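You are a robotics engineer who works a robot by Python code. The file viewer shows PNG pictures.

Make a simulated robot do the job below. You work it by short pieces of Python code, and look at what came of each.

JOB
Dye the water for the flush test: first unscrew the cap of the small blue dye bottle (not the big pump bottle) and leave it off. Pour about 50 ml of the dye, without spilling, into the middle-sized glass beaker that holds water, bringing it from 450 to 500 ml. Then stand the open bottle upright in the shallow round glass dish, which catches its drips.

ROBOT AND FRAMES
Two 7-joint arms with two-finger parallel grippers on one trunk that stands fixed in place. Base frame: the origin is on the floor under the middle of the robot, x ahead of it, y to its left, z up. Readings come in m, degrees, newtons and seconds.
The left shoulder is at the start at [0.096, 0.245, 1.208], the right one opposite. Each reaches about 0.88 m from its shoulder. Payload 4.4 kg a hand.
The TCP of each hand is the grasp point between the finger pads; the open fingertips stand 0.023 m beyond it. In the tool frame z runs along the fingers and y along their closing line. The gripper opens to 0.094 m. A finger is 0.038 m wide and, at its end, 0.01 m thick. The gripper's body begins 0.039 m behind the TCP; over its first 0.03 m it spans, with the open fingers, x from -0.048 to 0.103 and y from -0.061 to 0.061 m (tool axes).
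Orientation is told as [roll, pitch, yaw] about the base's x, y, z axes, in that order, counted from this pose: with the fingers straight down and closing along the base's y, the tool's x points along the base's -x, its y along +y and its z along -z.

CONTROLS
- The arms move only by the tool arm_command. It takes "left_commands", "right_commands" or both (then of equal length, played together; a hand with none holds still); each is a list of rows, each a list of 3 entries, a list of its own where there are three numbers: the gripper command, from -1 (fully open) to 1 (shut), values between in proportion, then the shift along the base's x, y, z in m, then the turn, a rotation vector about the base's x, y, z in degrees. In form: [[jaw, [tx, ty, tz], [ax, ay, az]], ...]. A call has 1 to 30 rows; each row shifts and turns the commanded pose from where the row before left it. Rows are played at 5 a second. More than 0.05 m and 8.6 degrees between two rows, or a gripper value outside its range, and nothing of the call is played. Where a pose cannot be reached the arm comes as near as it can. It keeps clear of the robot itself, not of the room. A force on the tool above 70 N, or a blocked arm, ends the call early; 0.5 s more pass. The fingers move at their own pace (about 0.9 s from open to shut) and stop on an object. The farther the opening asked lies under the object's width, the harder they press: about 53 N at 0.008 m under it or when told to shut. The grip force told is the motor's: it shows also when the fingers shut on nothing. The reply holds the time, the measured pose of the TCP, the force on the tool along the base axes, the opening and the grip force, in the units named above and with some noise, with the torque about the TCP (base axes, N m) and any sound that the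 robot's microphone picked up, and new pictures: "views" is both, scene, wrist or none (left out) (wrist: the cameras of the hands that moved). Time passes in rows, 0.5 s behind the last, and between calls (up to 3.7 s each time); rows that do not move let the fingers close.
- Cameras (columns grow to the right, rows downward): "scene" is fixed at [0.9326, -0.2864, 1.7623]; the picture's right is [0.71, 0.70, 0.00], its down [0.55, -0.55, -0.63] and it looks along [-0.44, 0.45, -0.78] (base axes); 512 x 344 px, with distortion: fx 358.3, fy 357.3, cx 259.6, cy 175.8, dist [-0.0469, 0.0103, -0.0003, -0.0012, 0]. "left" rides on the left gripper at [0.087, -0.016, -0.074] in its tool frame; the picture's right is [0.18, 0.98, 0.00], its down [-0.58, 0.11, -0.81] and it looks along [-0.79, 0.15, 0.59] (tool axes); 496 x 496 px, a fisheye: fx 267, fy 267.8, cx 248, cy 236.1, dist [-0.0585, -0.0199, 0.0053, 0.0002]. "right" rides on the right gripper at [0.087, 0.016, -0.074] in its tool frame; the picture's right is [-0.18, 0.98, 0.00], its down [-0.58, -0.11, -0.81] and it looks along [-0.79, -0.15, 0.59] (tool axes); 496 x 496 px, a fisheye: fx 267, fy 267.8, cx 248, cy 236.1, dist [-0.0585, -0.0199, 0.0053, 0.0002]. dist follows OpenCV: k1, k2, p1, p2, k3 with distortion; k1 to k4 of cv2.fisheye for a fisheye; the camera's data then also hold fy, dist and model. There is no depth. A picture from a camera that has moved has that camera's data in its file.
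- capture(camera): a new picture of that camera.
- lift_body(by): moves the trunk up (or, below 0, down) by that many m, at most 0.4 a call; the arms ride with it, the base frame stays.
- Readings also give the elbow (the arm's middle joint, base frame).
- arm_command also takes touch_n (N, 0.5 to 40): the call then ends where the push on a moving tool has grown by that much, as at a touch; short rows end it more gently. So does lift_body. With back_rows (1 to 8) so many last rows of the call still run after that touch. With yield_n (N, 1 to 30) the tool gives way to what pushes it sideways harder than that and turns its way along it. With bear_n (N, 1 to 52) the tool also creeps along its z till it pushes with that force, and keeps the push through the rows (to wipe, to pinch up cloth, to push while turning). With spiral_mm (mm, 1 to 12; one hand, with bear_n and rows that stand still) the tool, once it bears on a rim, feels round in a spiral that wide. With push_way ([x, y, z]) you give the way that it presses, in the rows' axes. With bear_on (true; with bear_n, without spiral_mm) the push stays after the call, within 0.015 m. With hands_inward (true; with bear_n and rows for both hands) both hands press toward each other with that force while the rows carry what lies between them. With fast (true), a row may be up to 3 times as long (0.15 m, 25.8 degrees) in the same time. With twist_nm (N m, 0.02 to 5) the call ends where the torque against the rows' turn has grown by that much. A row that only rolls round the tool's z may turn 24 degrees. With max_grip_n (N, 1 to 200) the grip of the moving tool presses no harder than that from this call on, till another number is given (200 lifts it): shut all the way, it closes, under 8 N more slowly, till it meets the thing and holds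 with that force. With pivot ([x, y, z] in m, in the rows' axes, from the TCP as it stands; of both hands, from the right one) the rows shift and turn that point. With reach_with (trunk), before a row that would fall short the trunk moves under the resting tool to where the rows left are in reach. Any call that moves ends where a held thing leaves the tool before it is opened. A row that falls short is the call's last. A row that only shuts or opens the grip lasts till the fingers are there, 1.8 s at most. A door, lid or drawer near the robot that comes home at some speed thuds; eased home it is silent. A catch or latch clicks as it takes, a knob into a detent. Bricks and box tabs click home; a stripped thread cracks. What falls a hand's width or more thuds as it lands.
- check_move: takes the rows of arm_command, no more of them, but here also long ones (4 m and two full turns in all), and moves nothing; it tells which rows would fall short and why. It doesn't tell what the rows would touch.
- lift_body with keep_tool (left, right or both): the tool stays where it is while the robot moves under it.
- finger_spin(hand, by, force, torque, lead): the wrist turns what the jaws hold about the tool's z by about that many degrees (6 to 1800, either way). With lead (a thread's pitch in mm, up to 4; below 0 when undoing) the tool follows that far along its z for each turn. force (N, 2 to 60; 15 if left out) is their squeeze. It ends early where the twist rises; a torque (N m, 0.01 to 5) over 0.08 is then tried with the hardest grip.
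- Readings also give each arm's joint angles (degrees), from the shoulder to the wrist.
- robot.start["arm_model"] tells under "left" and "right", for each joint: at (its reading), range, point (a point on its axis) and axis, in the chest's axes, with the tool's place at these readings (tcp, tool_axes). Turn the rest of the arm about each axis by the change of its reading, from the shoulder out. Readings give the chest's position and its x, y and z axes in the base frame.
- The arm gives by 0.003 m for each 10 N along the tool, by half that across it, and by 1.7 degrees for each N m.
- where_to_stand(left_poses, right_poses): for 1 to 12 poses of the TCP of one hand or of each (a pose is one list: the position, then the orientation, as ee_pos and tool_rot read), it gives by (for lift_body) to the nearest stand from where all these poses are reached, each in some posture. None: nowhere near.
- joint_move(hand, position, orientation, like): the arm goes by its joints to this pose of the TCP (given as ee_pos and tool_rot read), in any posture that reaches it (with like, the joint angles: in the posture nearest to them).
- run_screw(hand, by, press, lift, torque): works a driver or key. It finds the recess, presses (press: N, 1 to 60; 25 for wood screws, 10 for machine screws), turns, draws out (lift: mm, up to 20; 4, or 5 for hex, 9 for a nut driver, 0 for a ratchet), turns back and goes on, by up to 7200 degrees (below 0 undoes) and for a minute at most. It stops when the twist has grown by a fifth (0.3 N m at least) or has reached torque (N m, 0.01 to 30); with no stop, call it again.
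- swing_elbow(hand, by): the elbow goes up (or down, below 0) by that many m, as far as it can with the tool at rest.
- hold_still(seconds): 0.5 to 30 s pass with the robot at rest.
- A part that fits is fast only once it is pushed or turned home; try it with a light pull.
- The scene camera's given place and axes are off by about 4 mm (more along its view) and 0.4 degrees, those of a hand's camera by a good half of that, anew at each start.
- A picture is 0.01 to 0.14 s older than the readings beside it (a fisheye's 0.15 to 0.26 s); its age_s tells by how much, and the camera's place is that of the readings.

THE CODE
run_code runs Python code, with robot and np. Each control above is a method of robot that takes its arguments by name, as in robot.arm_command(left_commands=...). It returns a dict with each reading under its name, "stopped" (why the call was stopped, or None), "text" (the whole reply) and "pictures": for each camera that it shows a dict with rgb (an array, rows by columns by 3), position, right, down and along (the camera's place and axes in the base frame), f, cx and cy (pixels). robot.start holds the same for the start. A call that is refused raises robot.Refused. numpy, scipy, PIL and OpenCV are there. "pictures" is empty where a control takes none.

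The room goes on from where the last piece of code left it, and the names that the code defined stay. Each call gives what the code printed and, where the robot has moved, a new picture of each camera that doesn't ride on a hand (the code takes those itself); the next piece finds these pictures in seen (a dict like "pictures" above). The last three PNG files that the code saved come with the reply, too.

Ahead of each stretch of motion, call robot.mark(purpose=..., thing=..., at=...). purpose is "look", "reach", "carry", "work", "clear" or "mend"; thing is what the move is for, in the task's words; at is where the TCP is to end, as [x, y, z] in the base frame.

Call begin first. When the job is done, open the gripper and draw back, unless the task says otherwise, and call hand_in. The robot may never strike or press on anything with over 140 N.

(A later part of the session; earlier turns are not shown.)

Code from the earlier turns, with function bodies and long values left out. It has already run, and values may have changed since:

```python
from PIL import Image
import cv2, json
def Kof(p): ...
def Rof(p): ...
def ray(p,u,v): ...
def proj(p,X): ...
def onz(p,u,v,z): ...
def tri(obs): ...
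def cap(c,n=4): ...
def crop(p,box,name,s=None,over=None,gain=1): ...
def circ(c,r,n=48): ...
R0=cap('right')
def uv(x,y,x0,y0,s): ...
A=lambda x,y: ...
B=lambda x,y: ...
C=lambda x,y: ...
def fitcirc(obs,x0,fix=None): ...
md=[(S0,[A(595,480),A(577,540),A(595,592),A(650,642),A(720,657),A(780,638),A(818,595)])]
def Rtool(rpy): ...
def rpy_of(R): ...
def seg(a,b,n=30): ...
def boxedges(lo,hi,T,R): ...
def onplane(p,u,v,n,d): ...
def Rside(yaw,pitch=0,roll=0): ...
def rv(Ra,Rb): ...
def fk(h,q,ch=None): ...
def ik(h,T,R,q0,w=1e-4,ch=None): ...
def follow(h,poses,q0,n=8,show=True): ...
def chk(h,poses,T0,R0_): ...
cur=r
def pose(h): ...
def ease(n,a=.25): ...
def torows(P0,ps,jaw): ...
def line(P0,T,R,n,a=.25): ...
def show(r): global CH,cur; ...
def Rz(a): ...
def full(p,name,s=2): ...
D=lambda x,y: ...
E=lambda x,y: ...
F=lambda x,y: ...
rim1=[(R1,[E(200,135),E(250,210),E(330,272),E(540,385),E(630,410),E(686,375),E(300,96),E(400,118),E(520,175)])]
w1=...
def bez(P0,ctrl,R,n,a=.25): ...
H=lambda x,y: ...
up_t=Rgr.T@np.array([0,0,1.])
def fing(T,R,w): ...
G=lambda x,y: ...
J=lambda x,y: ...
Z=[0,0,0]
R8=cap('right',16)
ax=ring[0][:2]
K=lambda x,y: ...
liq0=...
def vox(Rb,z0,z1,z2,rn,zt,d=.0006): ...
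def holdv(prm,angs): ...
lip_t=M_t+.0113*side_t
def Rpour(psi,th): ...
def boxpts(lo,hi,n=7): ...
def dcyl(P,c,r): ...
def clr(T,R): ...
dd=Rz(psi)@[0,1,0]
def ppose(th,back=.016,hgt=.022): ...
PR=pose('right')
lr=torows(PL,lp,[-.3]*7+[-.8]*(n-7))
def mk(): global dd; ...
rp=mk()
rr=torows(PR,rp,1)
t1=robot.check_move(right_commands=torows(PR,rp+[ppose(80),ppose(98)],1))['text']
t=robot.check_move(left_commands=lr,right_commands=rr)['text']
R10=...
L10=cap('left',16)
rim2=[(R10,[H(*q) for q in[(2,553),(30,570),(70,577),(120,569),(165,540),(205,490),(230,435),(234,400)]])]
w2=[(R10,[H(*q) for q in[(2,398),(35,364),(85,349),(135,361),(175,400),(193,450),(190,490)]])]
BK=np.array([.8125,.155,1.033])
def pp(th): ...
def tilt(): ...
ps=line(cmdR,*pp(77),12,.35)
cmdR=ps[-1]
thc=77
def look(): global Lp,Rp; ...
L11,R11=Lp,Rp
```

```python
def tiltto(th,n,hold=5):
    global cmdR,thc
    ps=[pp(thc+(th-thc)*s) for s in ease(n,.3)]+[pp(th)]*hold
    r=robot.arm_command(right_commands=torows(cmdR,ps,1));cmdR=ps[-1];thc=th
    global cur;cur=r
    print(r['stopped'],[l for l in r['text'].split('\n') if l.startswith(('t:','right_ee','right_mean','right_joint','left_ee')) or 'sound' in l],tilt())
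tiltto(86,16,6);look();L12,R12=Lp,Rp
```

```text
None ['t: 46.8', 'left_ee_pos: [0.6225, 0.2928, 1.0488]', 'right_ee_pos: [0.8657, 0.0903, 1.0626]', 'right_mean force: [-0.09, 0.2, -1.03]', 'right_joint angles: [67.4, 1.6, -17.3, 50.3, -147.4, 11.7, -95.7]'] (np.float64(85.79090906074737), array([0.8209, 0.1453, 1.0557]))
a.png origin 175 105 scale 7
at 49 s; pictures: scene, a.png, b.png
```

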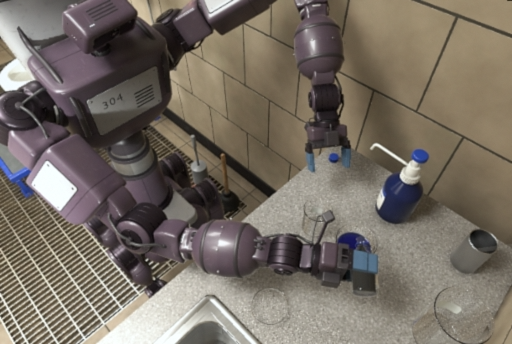

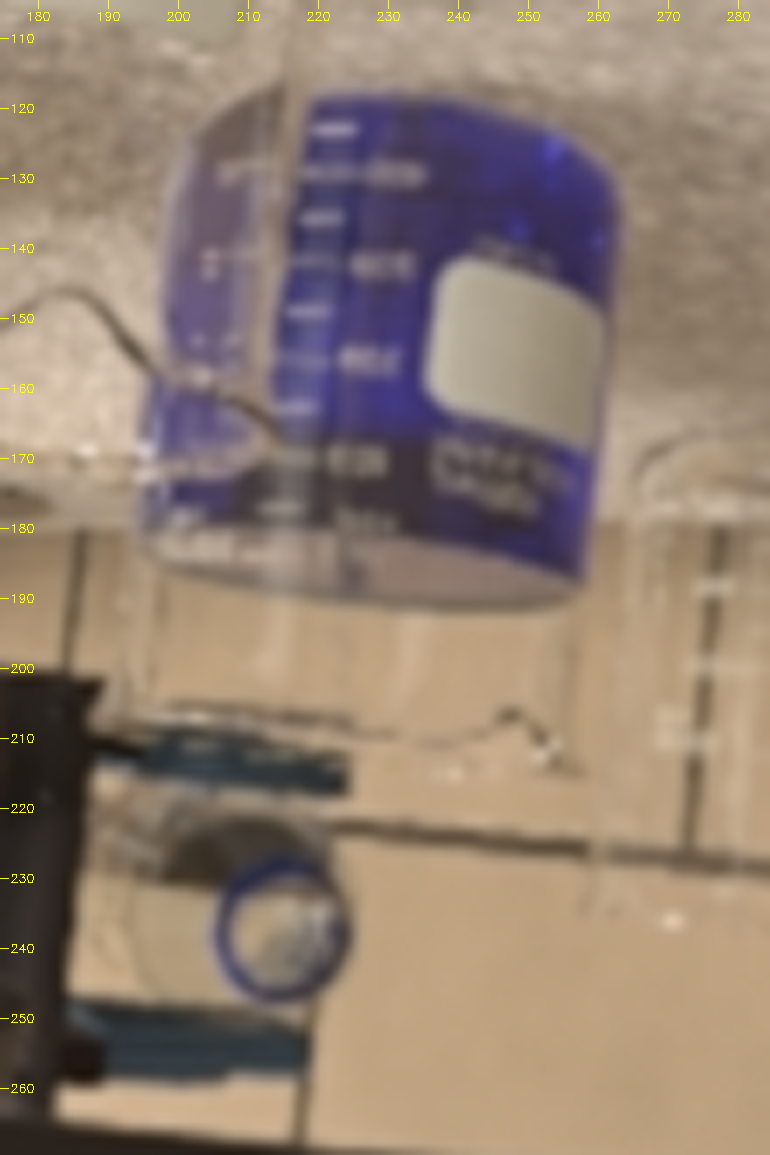

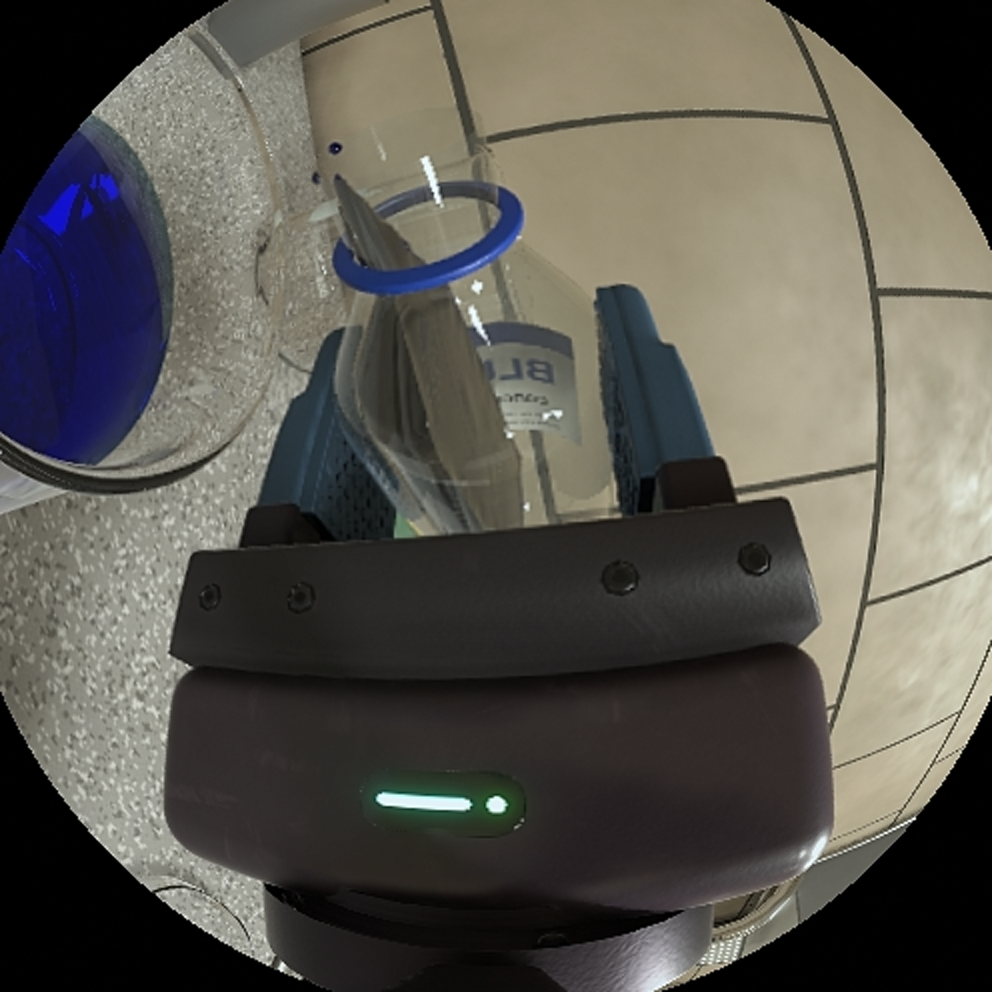

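```python
from scipy.ndimage import gaussian_filter1d
def edge(p,us,v0,v1,w,sign):
    out=[]
    for u in us:
        c=p['rgb'][:,u].astype(float)@np.array(w);d=sign*gaussian_filter1d(c,.7,order=1)
        i=v0+d[v0:v1].argmax();out.append(i+.5*(d[i-1]-d[i+1])/(d[i-1]-2*d[i]+d[i+1]))
    return np.array(out)
def level(p):
    near=edge(p,range(233,246),174,191,[1,1,1],1)
    far=edge(p,range(228,246),184,200,[1,0,-1],1)
    ref=edge(p,range(228,250),218,230,[1,1,1],1)
    return near.mean().round(2),far.mean().round(2),ref.mean().round(2),near.std().round(2),far.std().round(2)
for p in(L10,L11,L12,cap('left',12)): print(level(p))
```

```text
(np.float64(180.12), np.float64(189.89), np.float64(225.75), np.float64(0.75), np.float64(0.21))
(np.float64(180.06), np.float64(190.0), np.float64(225.8), np.float64(0.69), np.float64(0.21))
(np.float64(182.55), np.float64(189.21), np.float64(225.8), np.float64(0.71), np.float64(4.17))
(np.float64(182.67), np.float64(188.73), np.float64(225.81), np.float64(0.68), np.float64(4.34))
at 49 s; pictures: none, as the robot has not moved
```

```python
def level(p):
    near=edge(p,range(233,246),174,191,[1,1,1],1)
    n2=edge(p,range(219,223),174,191,[1,1,1],1)
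    v=int(near.mean())
    far=edge(p,range(228,246),v+7,v+14,[1,0,-1],1)
    ref=edge(p,range(228,250),218,230,[1,1,1],1)
    return np.round([near.mean(),n2.mean(),far.mean(),ref.mean(),far.std()],2)
print(level(L11),level(L12))
tiltto(89.7,8,8);look();L13,R13=Lp,Rp;print(level(L13))
```

```text
[180.06 177.32 190.   225.8    0.21] [182.55 180.2  192.22 225.8    0.29]
None ['t: 52.7', 'left_ee_pos: [0.6225, 0.2927, 1.0488]', 'right_ee_pos: [0.8635, 0.0905, 1.0661]', 'right_mean force: [0.22, 0.09, -0.85]', 'right_joint angles: [67.4, 2.0, -18.2, 50.7, -148.8, 11.0, -97.0]'] (np.float64(89.33646858276421), array([0.8193, 0.1452, 1.0548]))
a.png origin 175 105 scale 7
[185.76 182.09 194.85 225.79   0.33]
at 61 s; pictures: scene, a.png, b.png
```

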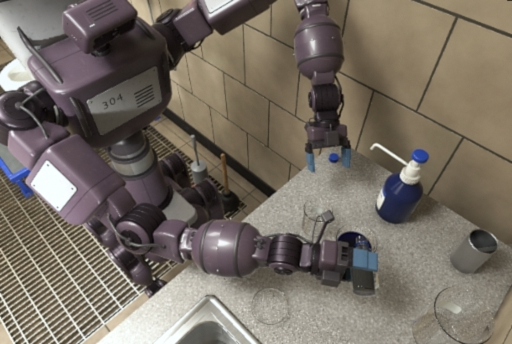

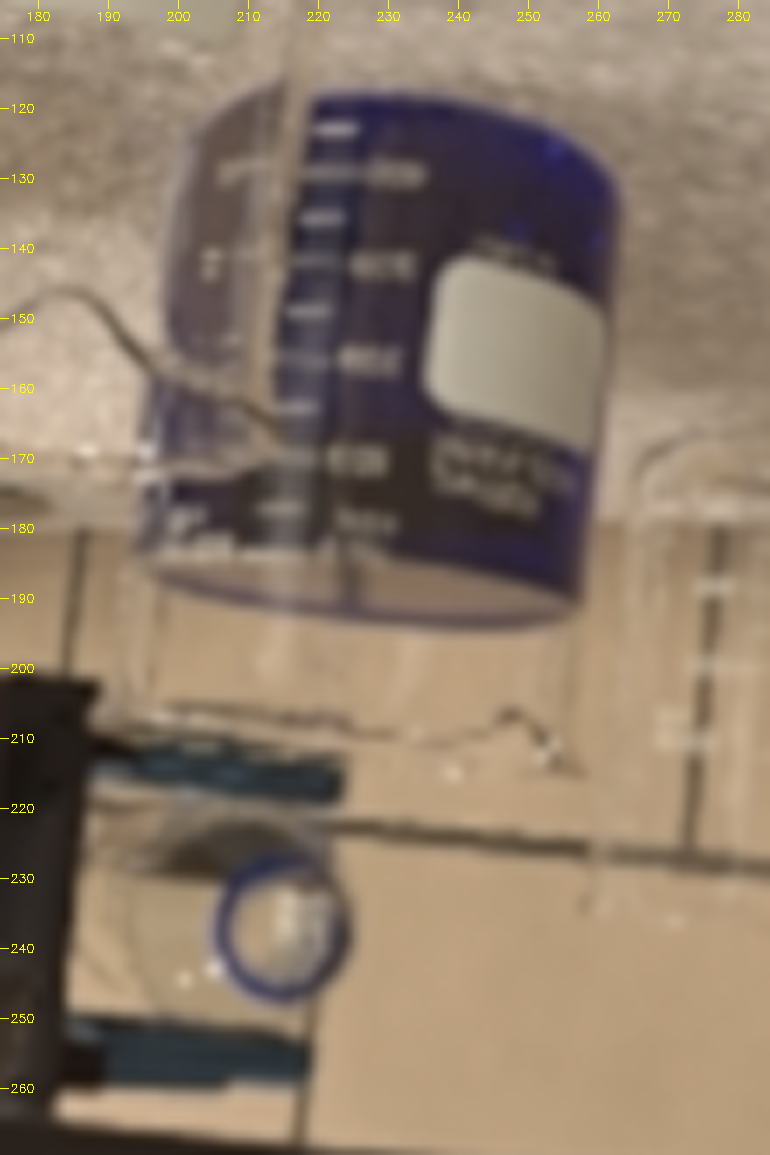

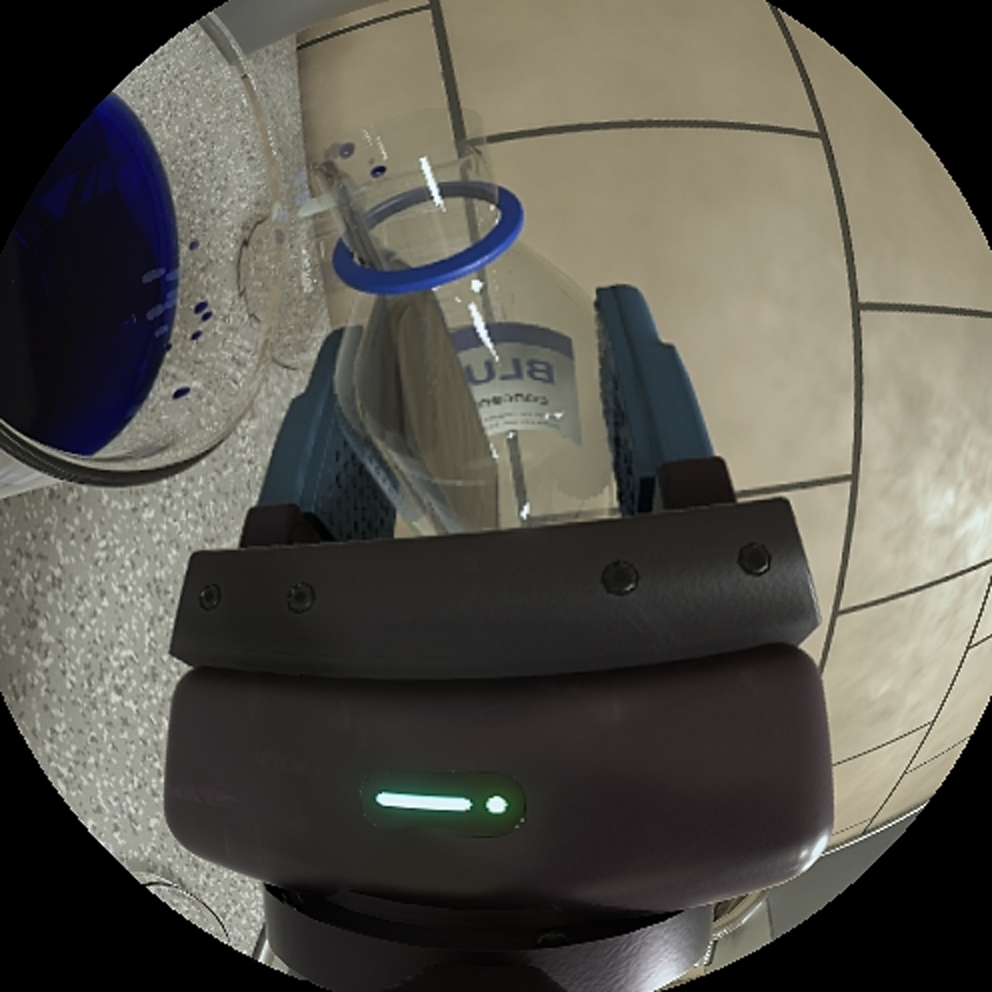

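```python
for i in range(2): print(level(cap('left',10)))
cam=L10['position'];v=(BK-cam)[:2];v/=np.linalg.norm(v)
for s in(-1,1):
    P=np.r_[BK[:2]+s*.0425*v,.993];print(np.diff(proj(L10,[P,P+[0,0,.0088]]),axis=0))
c=L13['rgb'].astype(float).sum(2)
for u,v0 in[(222,123),(220,136),(219,149),(217,163),(214,177)]:
    d=c[v0-3:v0+4,u-1:u+2].mean(1);i=d.argmax();print(round(v0-3+i+.5*(d[i-1]-d[i+1])/(d[i-1]-2*d[i]+d[i+1]),2))
```

```text
[186.13 182.24 195.16 225.78   0.26]
[186.13 182.22 195.16 225.78   0.28]
[[-0.9157  7.327 ]]
[[-0.7104  5.8292]]
123.01
135.76
149.02
162.83
177.13
at 62 s; pictures: none, as the robot has not moved
```

```python
tiltto(90.9,4,10)
for i in range(4): print(level(cap('left',6)))
look();L14,R14=Lp,Rp;print(level(L14))
```

```text
None ['t: 64.9', 'left_ee_pos: [0.6225, 0.2927, 1.0488]', 'right_ee_pos: [0.8641, 0.09, 1.0675]', 'right_mean force: [-0.03, -0.23, -0.77]', 'right_joint angles: [67.2, 1.2, -16.3, 50.8, -146.9, 11.7, -102.5]'] (np.float64(90.831425350478), array([0.8199, 0.1443, 1.0544]))
[187.17 182.32 195.95 225.79   0.31]
[187.31 182.26 196.08 225.79   0.27]
[187.31 182.27 196.09 225.79   0.26]
[187.31 182.71 196.09 225.79   0.29]
a.png origin 175 105 scale 7
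[187.32 182.3  196.06 225.79   0.26]
at 68 s; pictures: scene, a.png, b.png
```

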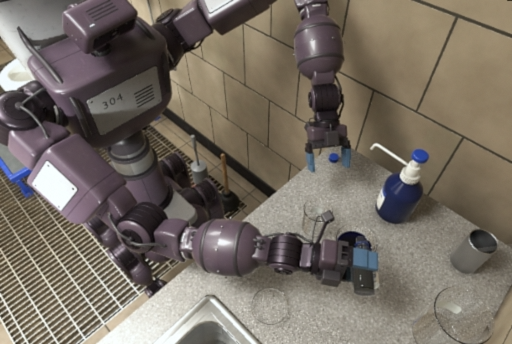

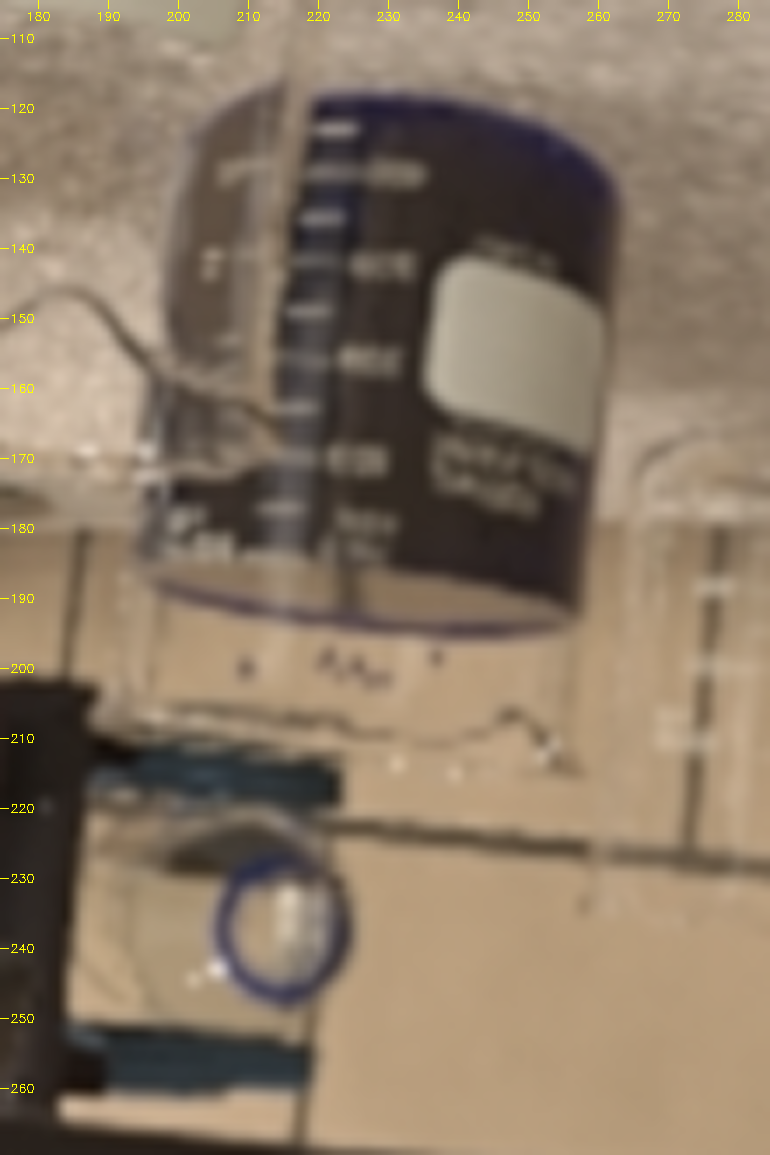

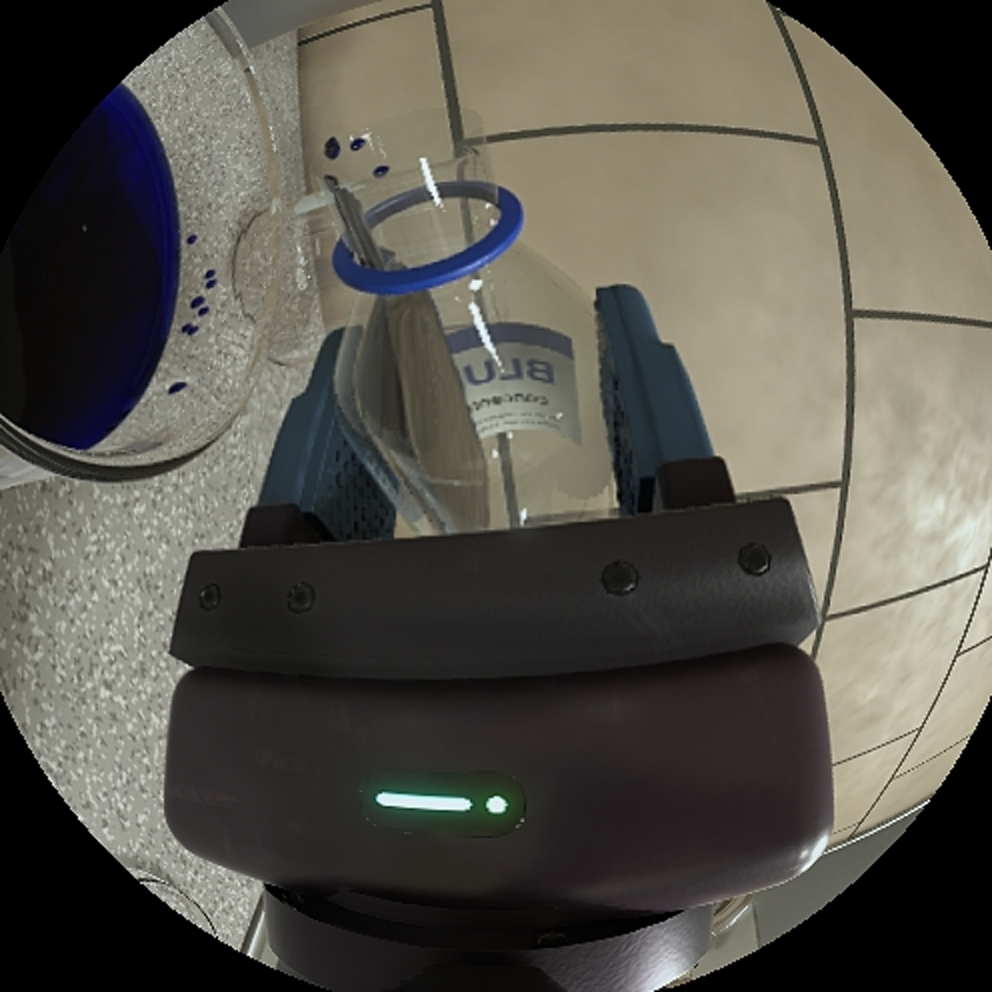

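```python
DISH=np.array([.748,-.065,.913])
def foreclr(q):
    P=fk('right',q)[2];w,el=P[5],P[3];u=(el-w)/np.linalg.norm(el-w)
    a=np.cross(u,[0,0,1]);a/=np.linalg.norm(a);b=np.cross(u,a);t=np.linspace(0,6.283,36)[:,None]
    pts=np.vstack([w+u*s+np.interp(s,[0,.05,.09,.19,.23,.35],[.048,.048,.066,.066,.045,.05])*(np.cos(t)*a+np.sin(t)*b) for s in np.arange(0,.35,.01)])
    m=pts[:,0]>.52;return round(pts[m,2].min()-.913,3)
yawD=78;RD=Rpour(yawD,0);TD=DISH+[0,0,.054]-.004*(Rz(yawD)@[1,0,0])
hovD=TD+[0,0,.085]
hov=pp(82)[0]+[0,0,.022]-.01*dd
p1=[pp(t) for t in(89,85,80)]
nn=23
path=bez(p1[-1],[p1[-1][0]+[0,0,.03],hov+[0,0,.02]-.03*dd,[.80,-.05,1.09],hovD],RD,nn,.25)
ths=np.r_[[74,68,62,55.5,49,42.5,36,30,24,18,13,9,5,2.5,1],np.zeros(8)]
ee=ease(nn,.25)
p2=[(p[0],Rpour(38+(yawD-38)*np.clip((s-.3)/.7,0,1),t)) for p,s,t in zip(path,ee,ths)]
ps=p1+p2;rr=torows(cmdR,ps,1)
print([float(clr(*p)[0]) for p in ps]);print(max(np.linalg.norm(x[2]) for x in rr),max(np.linalg.norm(x[1]) for x in rr))
q=follow('right',ps[1::3],cur['right_joint angles'],3)
q2=follow('right',[(TD,RD)],q,3);print(foreclr(q2))
for j2 in(20,30,40,50):
    qq,e_=ik('right',TD,RD,np.array([55,j2,-j2,60,-90,60,-60.]));print(qq.round(),fk('right',qq)[2][3],foreclr(qq))
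print(robot.check_move(right_commands=rr+[[1,[0,0,-.085],Z]])['text'])
print('faucet base',onz(R0,*H(405,492),.913))
```

```text
[0.0101, 0.0089, 0.0074, 0.0064, 0.003, 0.0031, 0.0063, 0.0132, 0.0199, 0.025, 0.0294, 0.0326, 0.0369, 0.0432, 0.0517, 0.0625, 0.0756, 0.0906, 0.107, 0.124, 0.1368, 0.1464, 0.1529, 0.1571, 0.1593, 0.16]
6.851983611502473 0.01931918306103466
[0.864 0.09  1.062] [  67.    0.  -15.   50. -145.   12. -100.] err 0.0 elbow [ 0.426 -0.162  1.025] ymax -0.162
[0.865 0.09  1.061] [  66.   -3.   -8.   50. -142.   16.  -94.] err 0.0 elbow [ 0.42  -0.149  1.021] ymax -0.149
[0.866 0.087 1.072] [  67.   -6.    1.   51. -142.   22.  -83.] err 0.0 elbow [ 0.415 -0.132  1.023] ymax -0.132
[0.865 0.07  1.085] [  67.   -8.    9.   55. -143.   29.  -70.] err 0.0 elbow [ 0.41  -0.124  1.02 ] ymax -0.124
[0.854 0.04  1.09 ] [  65.   -5.   13.   58. -128.   43.  -67.] err 0.0 elbow [ 0.414 -0.144  1.015] ymax -0.131
[ 0.827 -0.001  1.087] [  62.   -2.   16.   63. -119.   58.  -63.] err 0.0 elbow [ 0.41  -0.169  0.999] ymax -0.152
[ 0.789 -0.041  1.074] [  58.    1.   17.   68. -111.   71.  -63.] err 0.0 elbow [ 0.399 -0.197  0.978] ymax -0.179
[ 0.757 -0.064  1.059] [  54.    2.   17.   71. -106.   80.  -65.] err 0.0 elbow [ 0.387 -0.214  0.963] ymax -0.202
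[ 0.747 -0.069  1.052] [  54.    3.   17.   71. -104.   83.  -66.] err 0.0 elbow [ 0.384 -0.217  0.958] ymax -0.215
[ 0.747 -0.069  0.967] [  51.    2.   18.   63. -103.   81.  -78.] err 0.0 elbow [ 0.369 -0.217  0.944] ymax -0.217
-0.018
[ 49.  17.  -9.  63. -77.  65. -78.] [ 0.3753 -0.3002  0.9554] -0.012
[ 50.  20. -14.  63. -72.  62. -79.] [ 0.3783 -0.3144  0.9621] -0.009
[ 51.  23. -20.  63. -65.  58. -80.] [ 0.3826 -0.3309  0.9722] -0.003
[ 52.  27. -27.  63. -57.  55. -83.] [ 0.3882 -0.3474  0.9854] 0.003
every row is in reach
faucet base [ 1.0794 -0.4171  0.913 ]
at 68 s; pictures: scene
```

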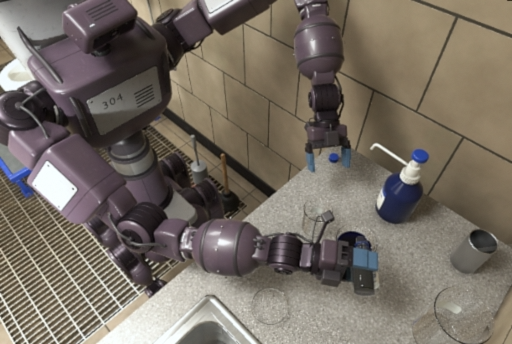

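```python
hovD=TD+[0,0,.095]
T0=cmdR[0]
ths=np.array([88,83,77,70,63,56,49,42,35,28,22,16,11,7,4,2,1]+[0]*9)
nn=len(ths)
from scipy.interpolate import PchipInterpolator
kn=np.array([-1,2,6,11,18,25]);kp=np.array([T0,T0+[0,0,.003]-.001*dd,T0+[0,0,.016]-.012*dd,[.868,.045,1.09],[.80,-.04,1.08],hovD])
sp=PchipInterpolator(np.r_[kn,26],np.vstack([kp,hovD]))
yw=PchipInterpolator([-1,6,11,18,25,26],[38,38,44,65,yawD,yawD])
ps=[(sp(i),Rpour(float(yw(i)),ths[i])) for i in range(nn)];rr=torows(cmdR,ps,1)
cl=[float(clr(*p)[0]) for p in ps];print(cl,max(np.linalg.norm(x[2]) for x in rr),max(np.linalg.norm(x[1]) for x in rr))
q=follow('right',ps[1::3],cur['right_joint angles'],3,show=False);print(foreclr(q))
t=robot.check_move(right_commands=rr)['text'];print(t)
if min(cl)>.009 and foreclr(q)>.02 and 'every' in t:
    robot.mark(purpose='carry',thing='small blue dye bottle',at=[float(x) for x in TD])
    show(robot.arm_command(right_commands=rr));cmdR=ps[-1]
    print(foreclr(cur['right_joint angles']))
    look();L15,R15=Lp,cap('right',12);print(level(L15));full(R15,'b.png')
```

```text
[0.0119, 0.0115, 0.0081, 0.0084, 0.0089, 0.0164, 0.0228, 0.0292, 0.0341, 0.0375, 0.0409, 0.0452, 0.0504, 0.0576, 0.0675, 0.0802, 0.0944, 0.1081, 0.1192, 0.1285, 0.1359, 0.1431, 0.1496, 0.1549, 0.1587, 0.16] 7.133436067868591 0.01886678560885568
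0.037
every row is in reach
at 68 s; pictures: scene
```

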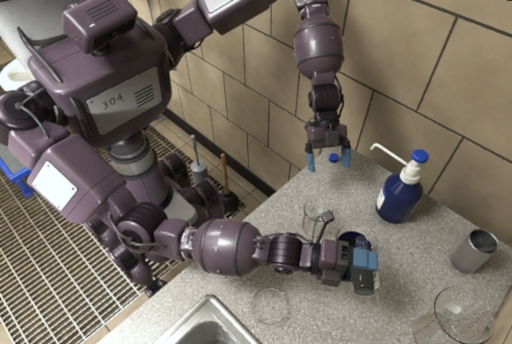

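```python
kp[1]+=np.array([0,0,.003])-.001*dd;kp[2]+=[0,0,.002]
sp=PchipInterpolator(np.r_[kn,26],np.vstack([kp,hovD]))
ps=[(sp(i),Rpour(float(yw(i)),ths[i])) for i in range(nn)];rr=torows(cmdR,ps,1)
cl=[float(clr(*p)[0]) for p in ps];print(min(cl))
if min(cl)>.009:
    robot.mark(purpose='carry',thing='small blue dye bottle',at=[float(x) for x in TD])
    show(robot.arm_command(right_commands=rr));cmdR=ps[-1]
    print(foreclr(cur['right_joint angles']))
    look();L15,R15=Lp,cap('right',12);print(level(L15));full(R15,'b.png')
```

```text
0.0092
stopped: None
t: 73.6
left_ee_pos: [0.6223, 0.2926, 1.0489]
left_tool_rot: [0.1, -37.8, -36.3]
left_force: [0.0, 0.3, -0.2]
left_ft_torque: [0.0, -0.01, -0.02]
left_grip_width: 0.0841
left_grasp_force: 0.0
left_joint angles: [-56.7, 139.6, 46.3, 106.8, 106.6, -15.5, 5.7]
left_elbow: [0.2997, 0.5014, 1.3741]
right_ee_pos: [0.7459, -0.0687, 1.0618]
right_tool_rot: [1.6, 85.4, -100.8]
right_force: [-0.8, 0.2, -0.8]
right_ft_torque: [0.0, -0.01, 0.01]
right_grip_width: 0.0531
right_grasp_force: 40.3
right_joint angles: [53.7, 3.0, 16.5, 73.1, -103.9, 82.3, -64.1]
right_elbow: [0.3833, -0.2182, 0.9595]
right joints allow a turn about the tool's z of: [120.0, -100.0]
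trunk travel left (down, up): [-0.221, 0.168]
chest position: [0.0721, 0.0003, 1.2128]
chest axes: [[0.9864, 0.0, -0.1646], [0.0, 1.0, 0.0001], [0.1646, -0.0001, 0.9864]]
0.037
a.png origin 175 105 scale 7
[185.74 182.38 195.16 225.96   0.42]
at 74 s; pictures: scene, a.png, b.png
```

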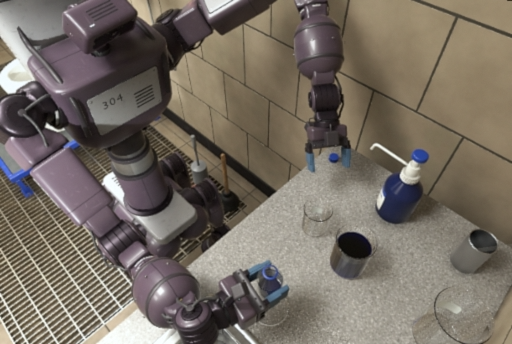

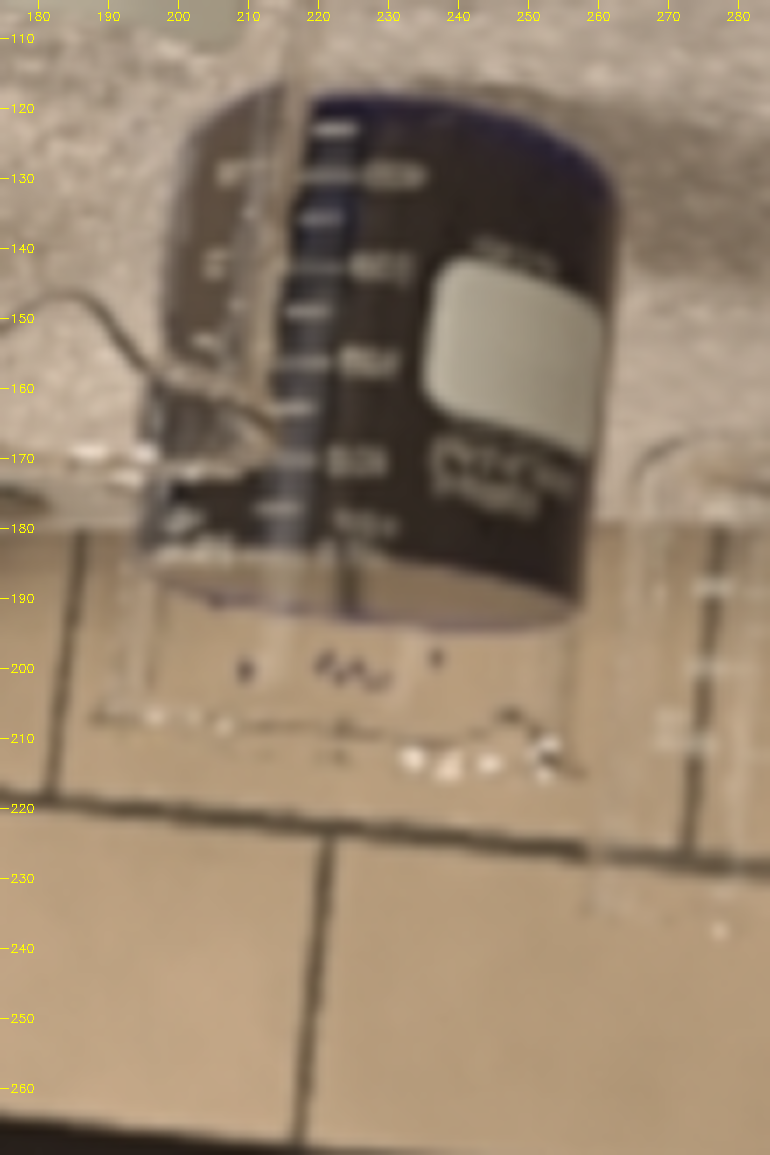

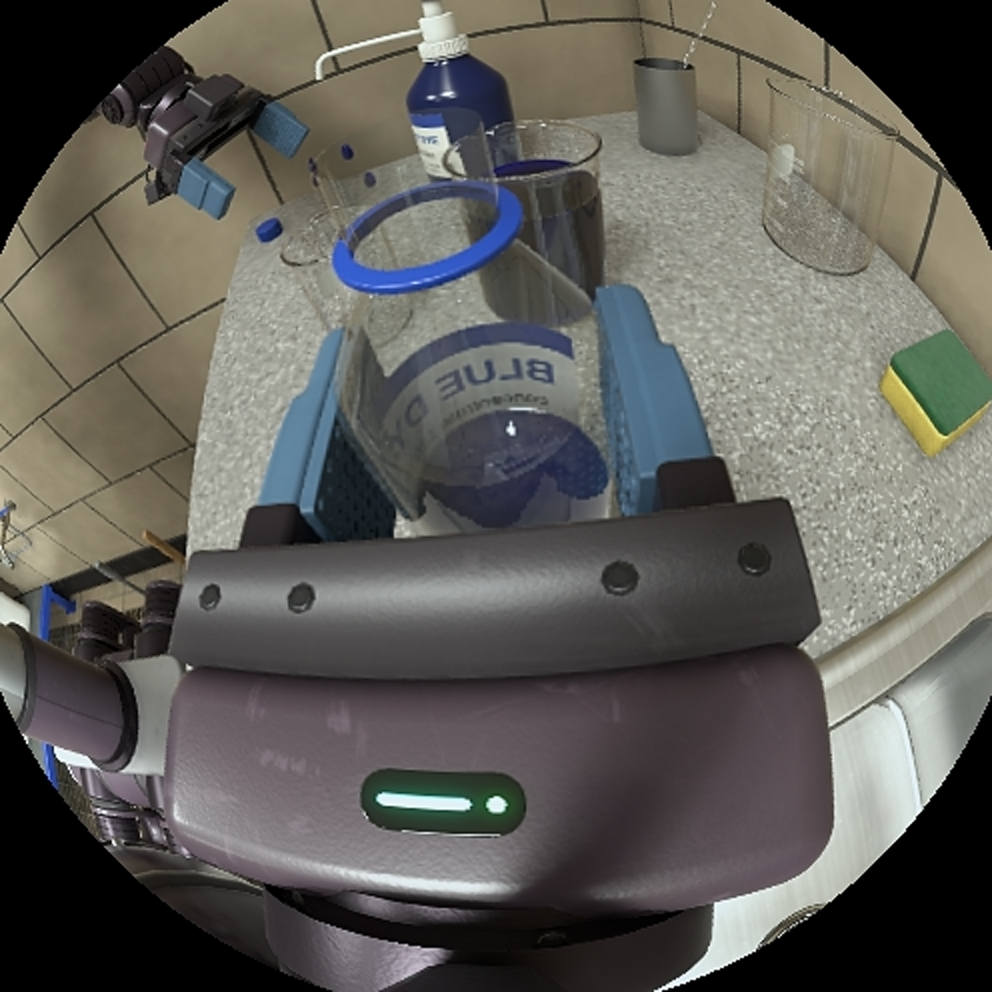

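```python
crop(R15,(190,170,320,280),'a.png',s=8,gain=1.6)
ims=[cv2.resize(p['rgb'][168:205,190:265],None,fx=9,fy=9,interpolation=cv2.INTER_CUBIC) for p in(L11,L12,L13,L14,L15,cap('left',12))]
Image.fromarray(np.vstack([np.hstack(ims[0:2]),np.hstack(ims[2:4]),np.hstack(ims[4:6])])).save('b.png')
crop(R15,(215,50,315,170),'c.png')
print(level(cap('left',12)))
```

```text
a.png origin 190 170 scale 8
c.png origin 215 50 scale 9
[185.76 182.39 195.19 225.96   0.36]
at 74 s; pictures: a.png, b.png, c.png
```

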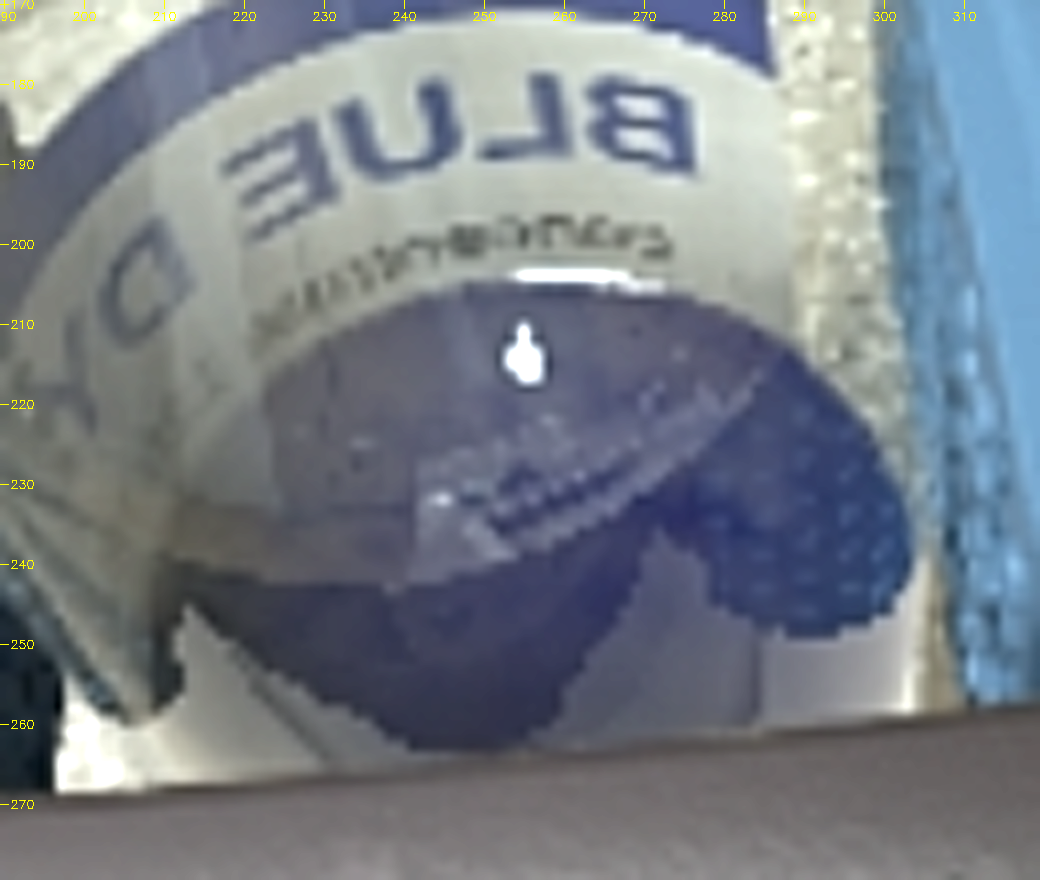

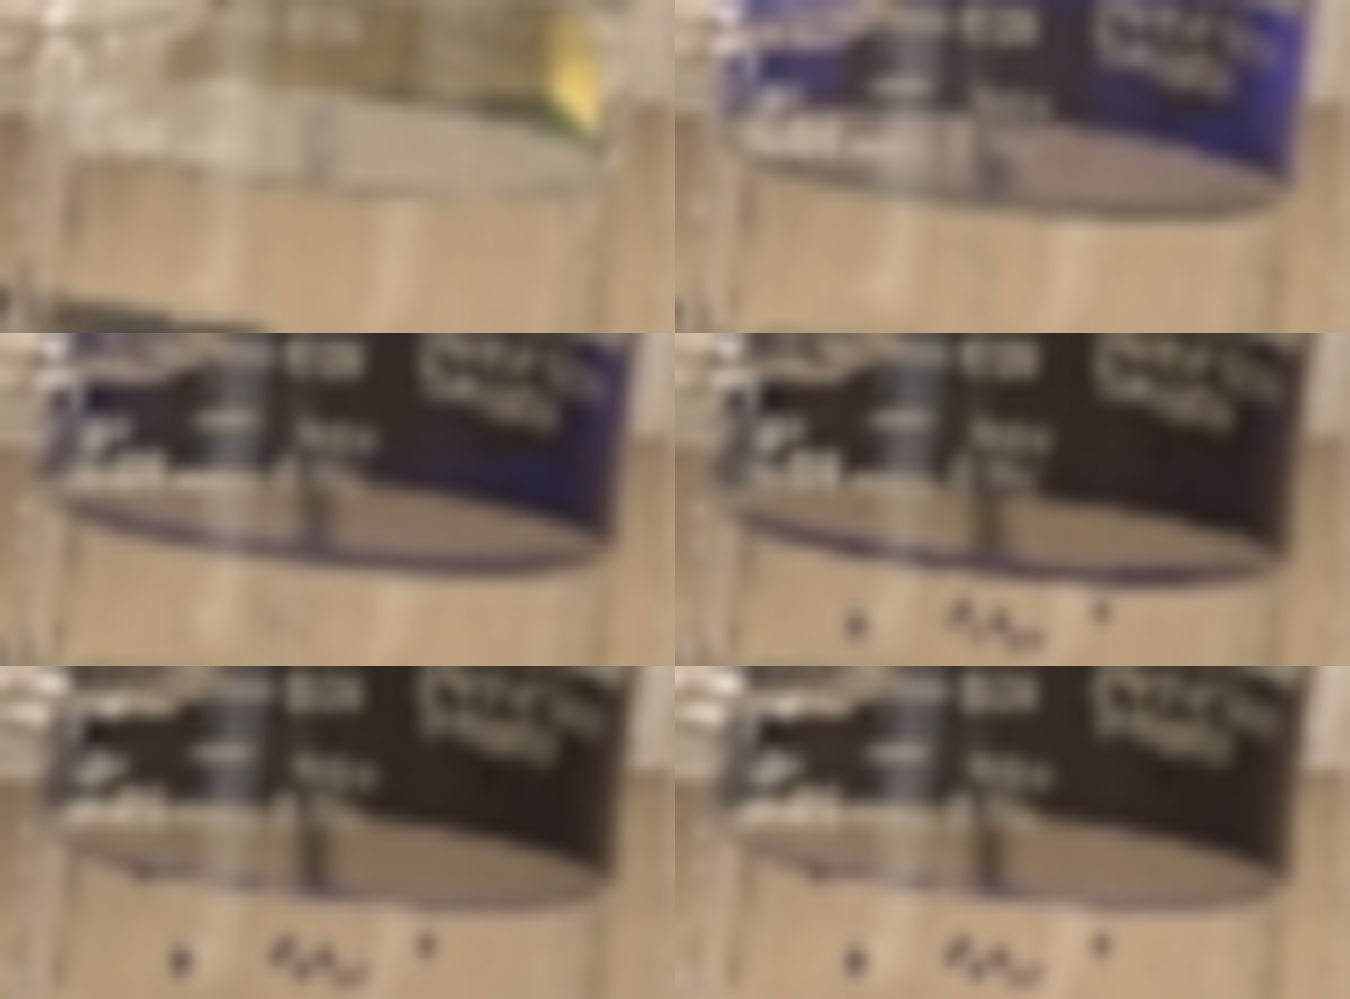

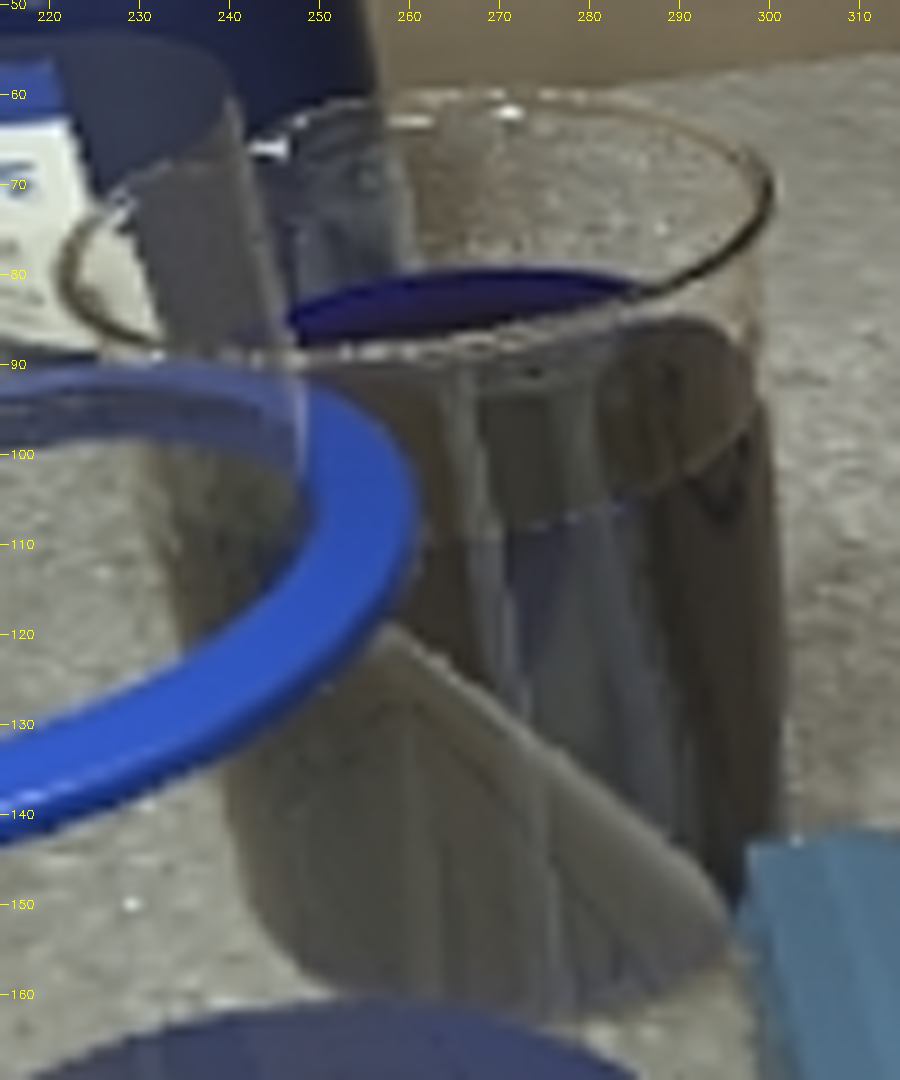

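```python
N=lambda x,y:uv(x,y,190,170,8)
liq1=[N(*q) for q in[(262,385),(330,330),(400,297),(470,280),(680,292),(750,320),(810,365),(865,425),(900,490)]]
for pts in(liq0,liq1):
    print(fitcirc([(R8,pts)],[.56,.226,1.05,.024],{0:ax[0],1:ax[1]}))
for rr_ in(.024,.025,.026):
    a=fitcirc([(R8,liq0)],[.56,.226,1.06,.024],{3:rr_})[0]
    b,res=fitcirc([(R8,liq1)],[.56,.226,1.04,.024],{0:a[0],1:a[1],3:rr_})
    c_=fitcirc([(R8,liq1)],[.56,.226,1.04,.024],{3:rr_})[0]
    print(rr_,a,b,c_,'ml',np.pi*rr_**2*(a[2]-b[2])*1e6,res)
for p in(L11,L15):
    print(np.round(p['rgb'][174:200,236:242].astype(float).mean(1).T).astype(int))
print(L15['rgb'][174:190,208:222].astype(float).mean(2).round().astype(int))
```

```text
(array([0.5568, 0.2266, 1.0635, 0.0238]), array([ 0.2,  0.6,  0.4,  0.2, -0.2, -0.2, -0.3, -0.8, -0.2,  0.2]))
(array([0.5568, 0.2266, 1.0474, 0.0234]), array([ 0.3,  0.4,  0.2, -0.2, -0.5, -0.4, -0.4,  0. ,  0.4]))
0.024 [0.5563 0.2264 1.0634 0.024 ] [0.5563 0.2264 1.0469 0.024 ] [0.5554 0.2243 1.0497 0.024 ] ml 29.846644120736254 [ 0.   0.3  0.3 -0.1 -0.4 -0.2 -0.3 -0.   0.2]
0.025 [0.5569 0.2292 1.0595 0.025 ] [0.5569 0.2292 1.0423 0.025 ] [0.5559 0.227  1.0451 0.025 ] ml 33.73506996831208 [ 0.   0.4  0.3 -0.1 -0.4 -0.2 -0.3 -0.   0.3]
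0.026 [0.5574 0.232  1.0555 0.026 ] [0.5574 0.232  1.0376 0.026 ] [0.5563 0.2297 1.0406 0.026 ] ml 37.94744189421377 [ 0.   0.4  0.3 -0.1 -0.4 -0.2 -0.3 -0.   0.3]
[[144 143 144 143 135 136 152 170 177 177 177 178 179 179 174 172 176 181 184 185 186 187 188 189 190 191]
 [125 124 126 125 120 122 137 153 158 158 157 158 160 159 154 151 154 156 158 159 159 160 161 162 162 163]
 [ 98  96  96  97  94  99 115 130 134 133 133 134 135 135 130 125 125 126 126 126 127 127 128 129 129 130]]
[[ 90  76  58  49  48  48  48  48  48  47  50  69 102 122 130 132 133 134 134 131 131 153 175 176 167 167]
 [ 80  66  49  40  39  40  40  40  40  38  39  56  85 102 109 110 110 111 112 110 110 130 151 151 142 142]
 [ 69  56  41  33  32  33  33  34  34  33  34  48  72  84  87  86  87  90  94  97  98 114 127 124 115 114]]
[[ 52  47  43  45  54  62  71  84  86  80  73  62  49  46]
 [ 46  45  44  46  54  63  75  88  89  82  73  61  50  49]
 [ 47  46  49  60  75  86  97 106 104  93  78  61  51  50]
 [ 47  48  56  77 100 114 123 128 122 106  83  60  50  51]
 [ 46  47  53  68  86 100 109 114 109  96  77  58  50  55]
 [ 45  46  48  52  64  78  90  96  92  82  69  54  49  54]
 [ 50  46  45  47  57  74  89  94  89  80  66  52  48  52]
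 [ 66  51  48  51  60  76  91  94  88  78  64  50  53  62]
 [ 85  68  67  70  74  88  99 100  93  81  67  58  73  88]
 [113 103 106 107 109 116 123 121 113 102  88  80  96 110]
 [135 129 135 135 137 142 144 140 134 125 112 103 114 122]
 [128 123 127 128 133 140 143 142 139 133 123 114 120 123]
 [116 113 114 116 124 132 136 136 133 128 120 113 116 115]
 [112 111 112 113 121 128 133 134 130 124 117 112 113 110]
 [114 114 113 114 121 128 134 135 131 123 117 115 115 111]
 [115 114 113 115 121 129 135 137 132 125 119 117 117 112]]
at 74 s; pictures: none, as the robot has not moved
```

```python
crop(R11,(150,70,320,280),'a.png',s=5,gain=1.5)
crop(R14,(150,70,320,280),'b.png',s=5,gain=1.5)
crop(R10,(150,70,320,280),'c.png',s=5,gain=1.5)
```

```text
a.png origin 150 70 scale 5
b.png origin 150 70 scale 5
c.png origin 150 70 scale 5
at 74 s; pictures: a.png, b.png, c.png
```

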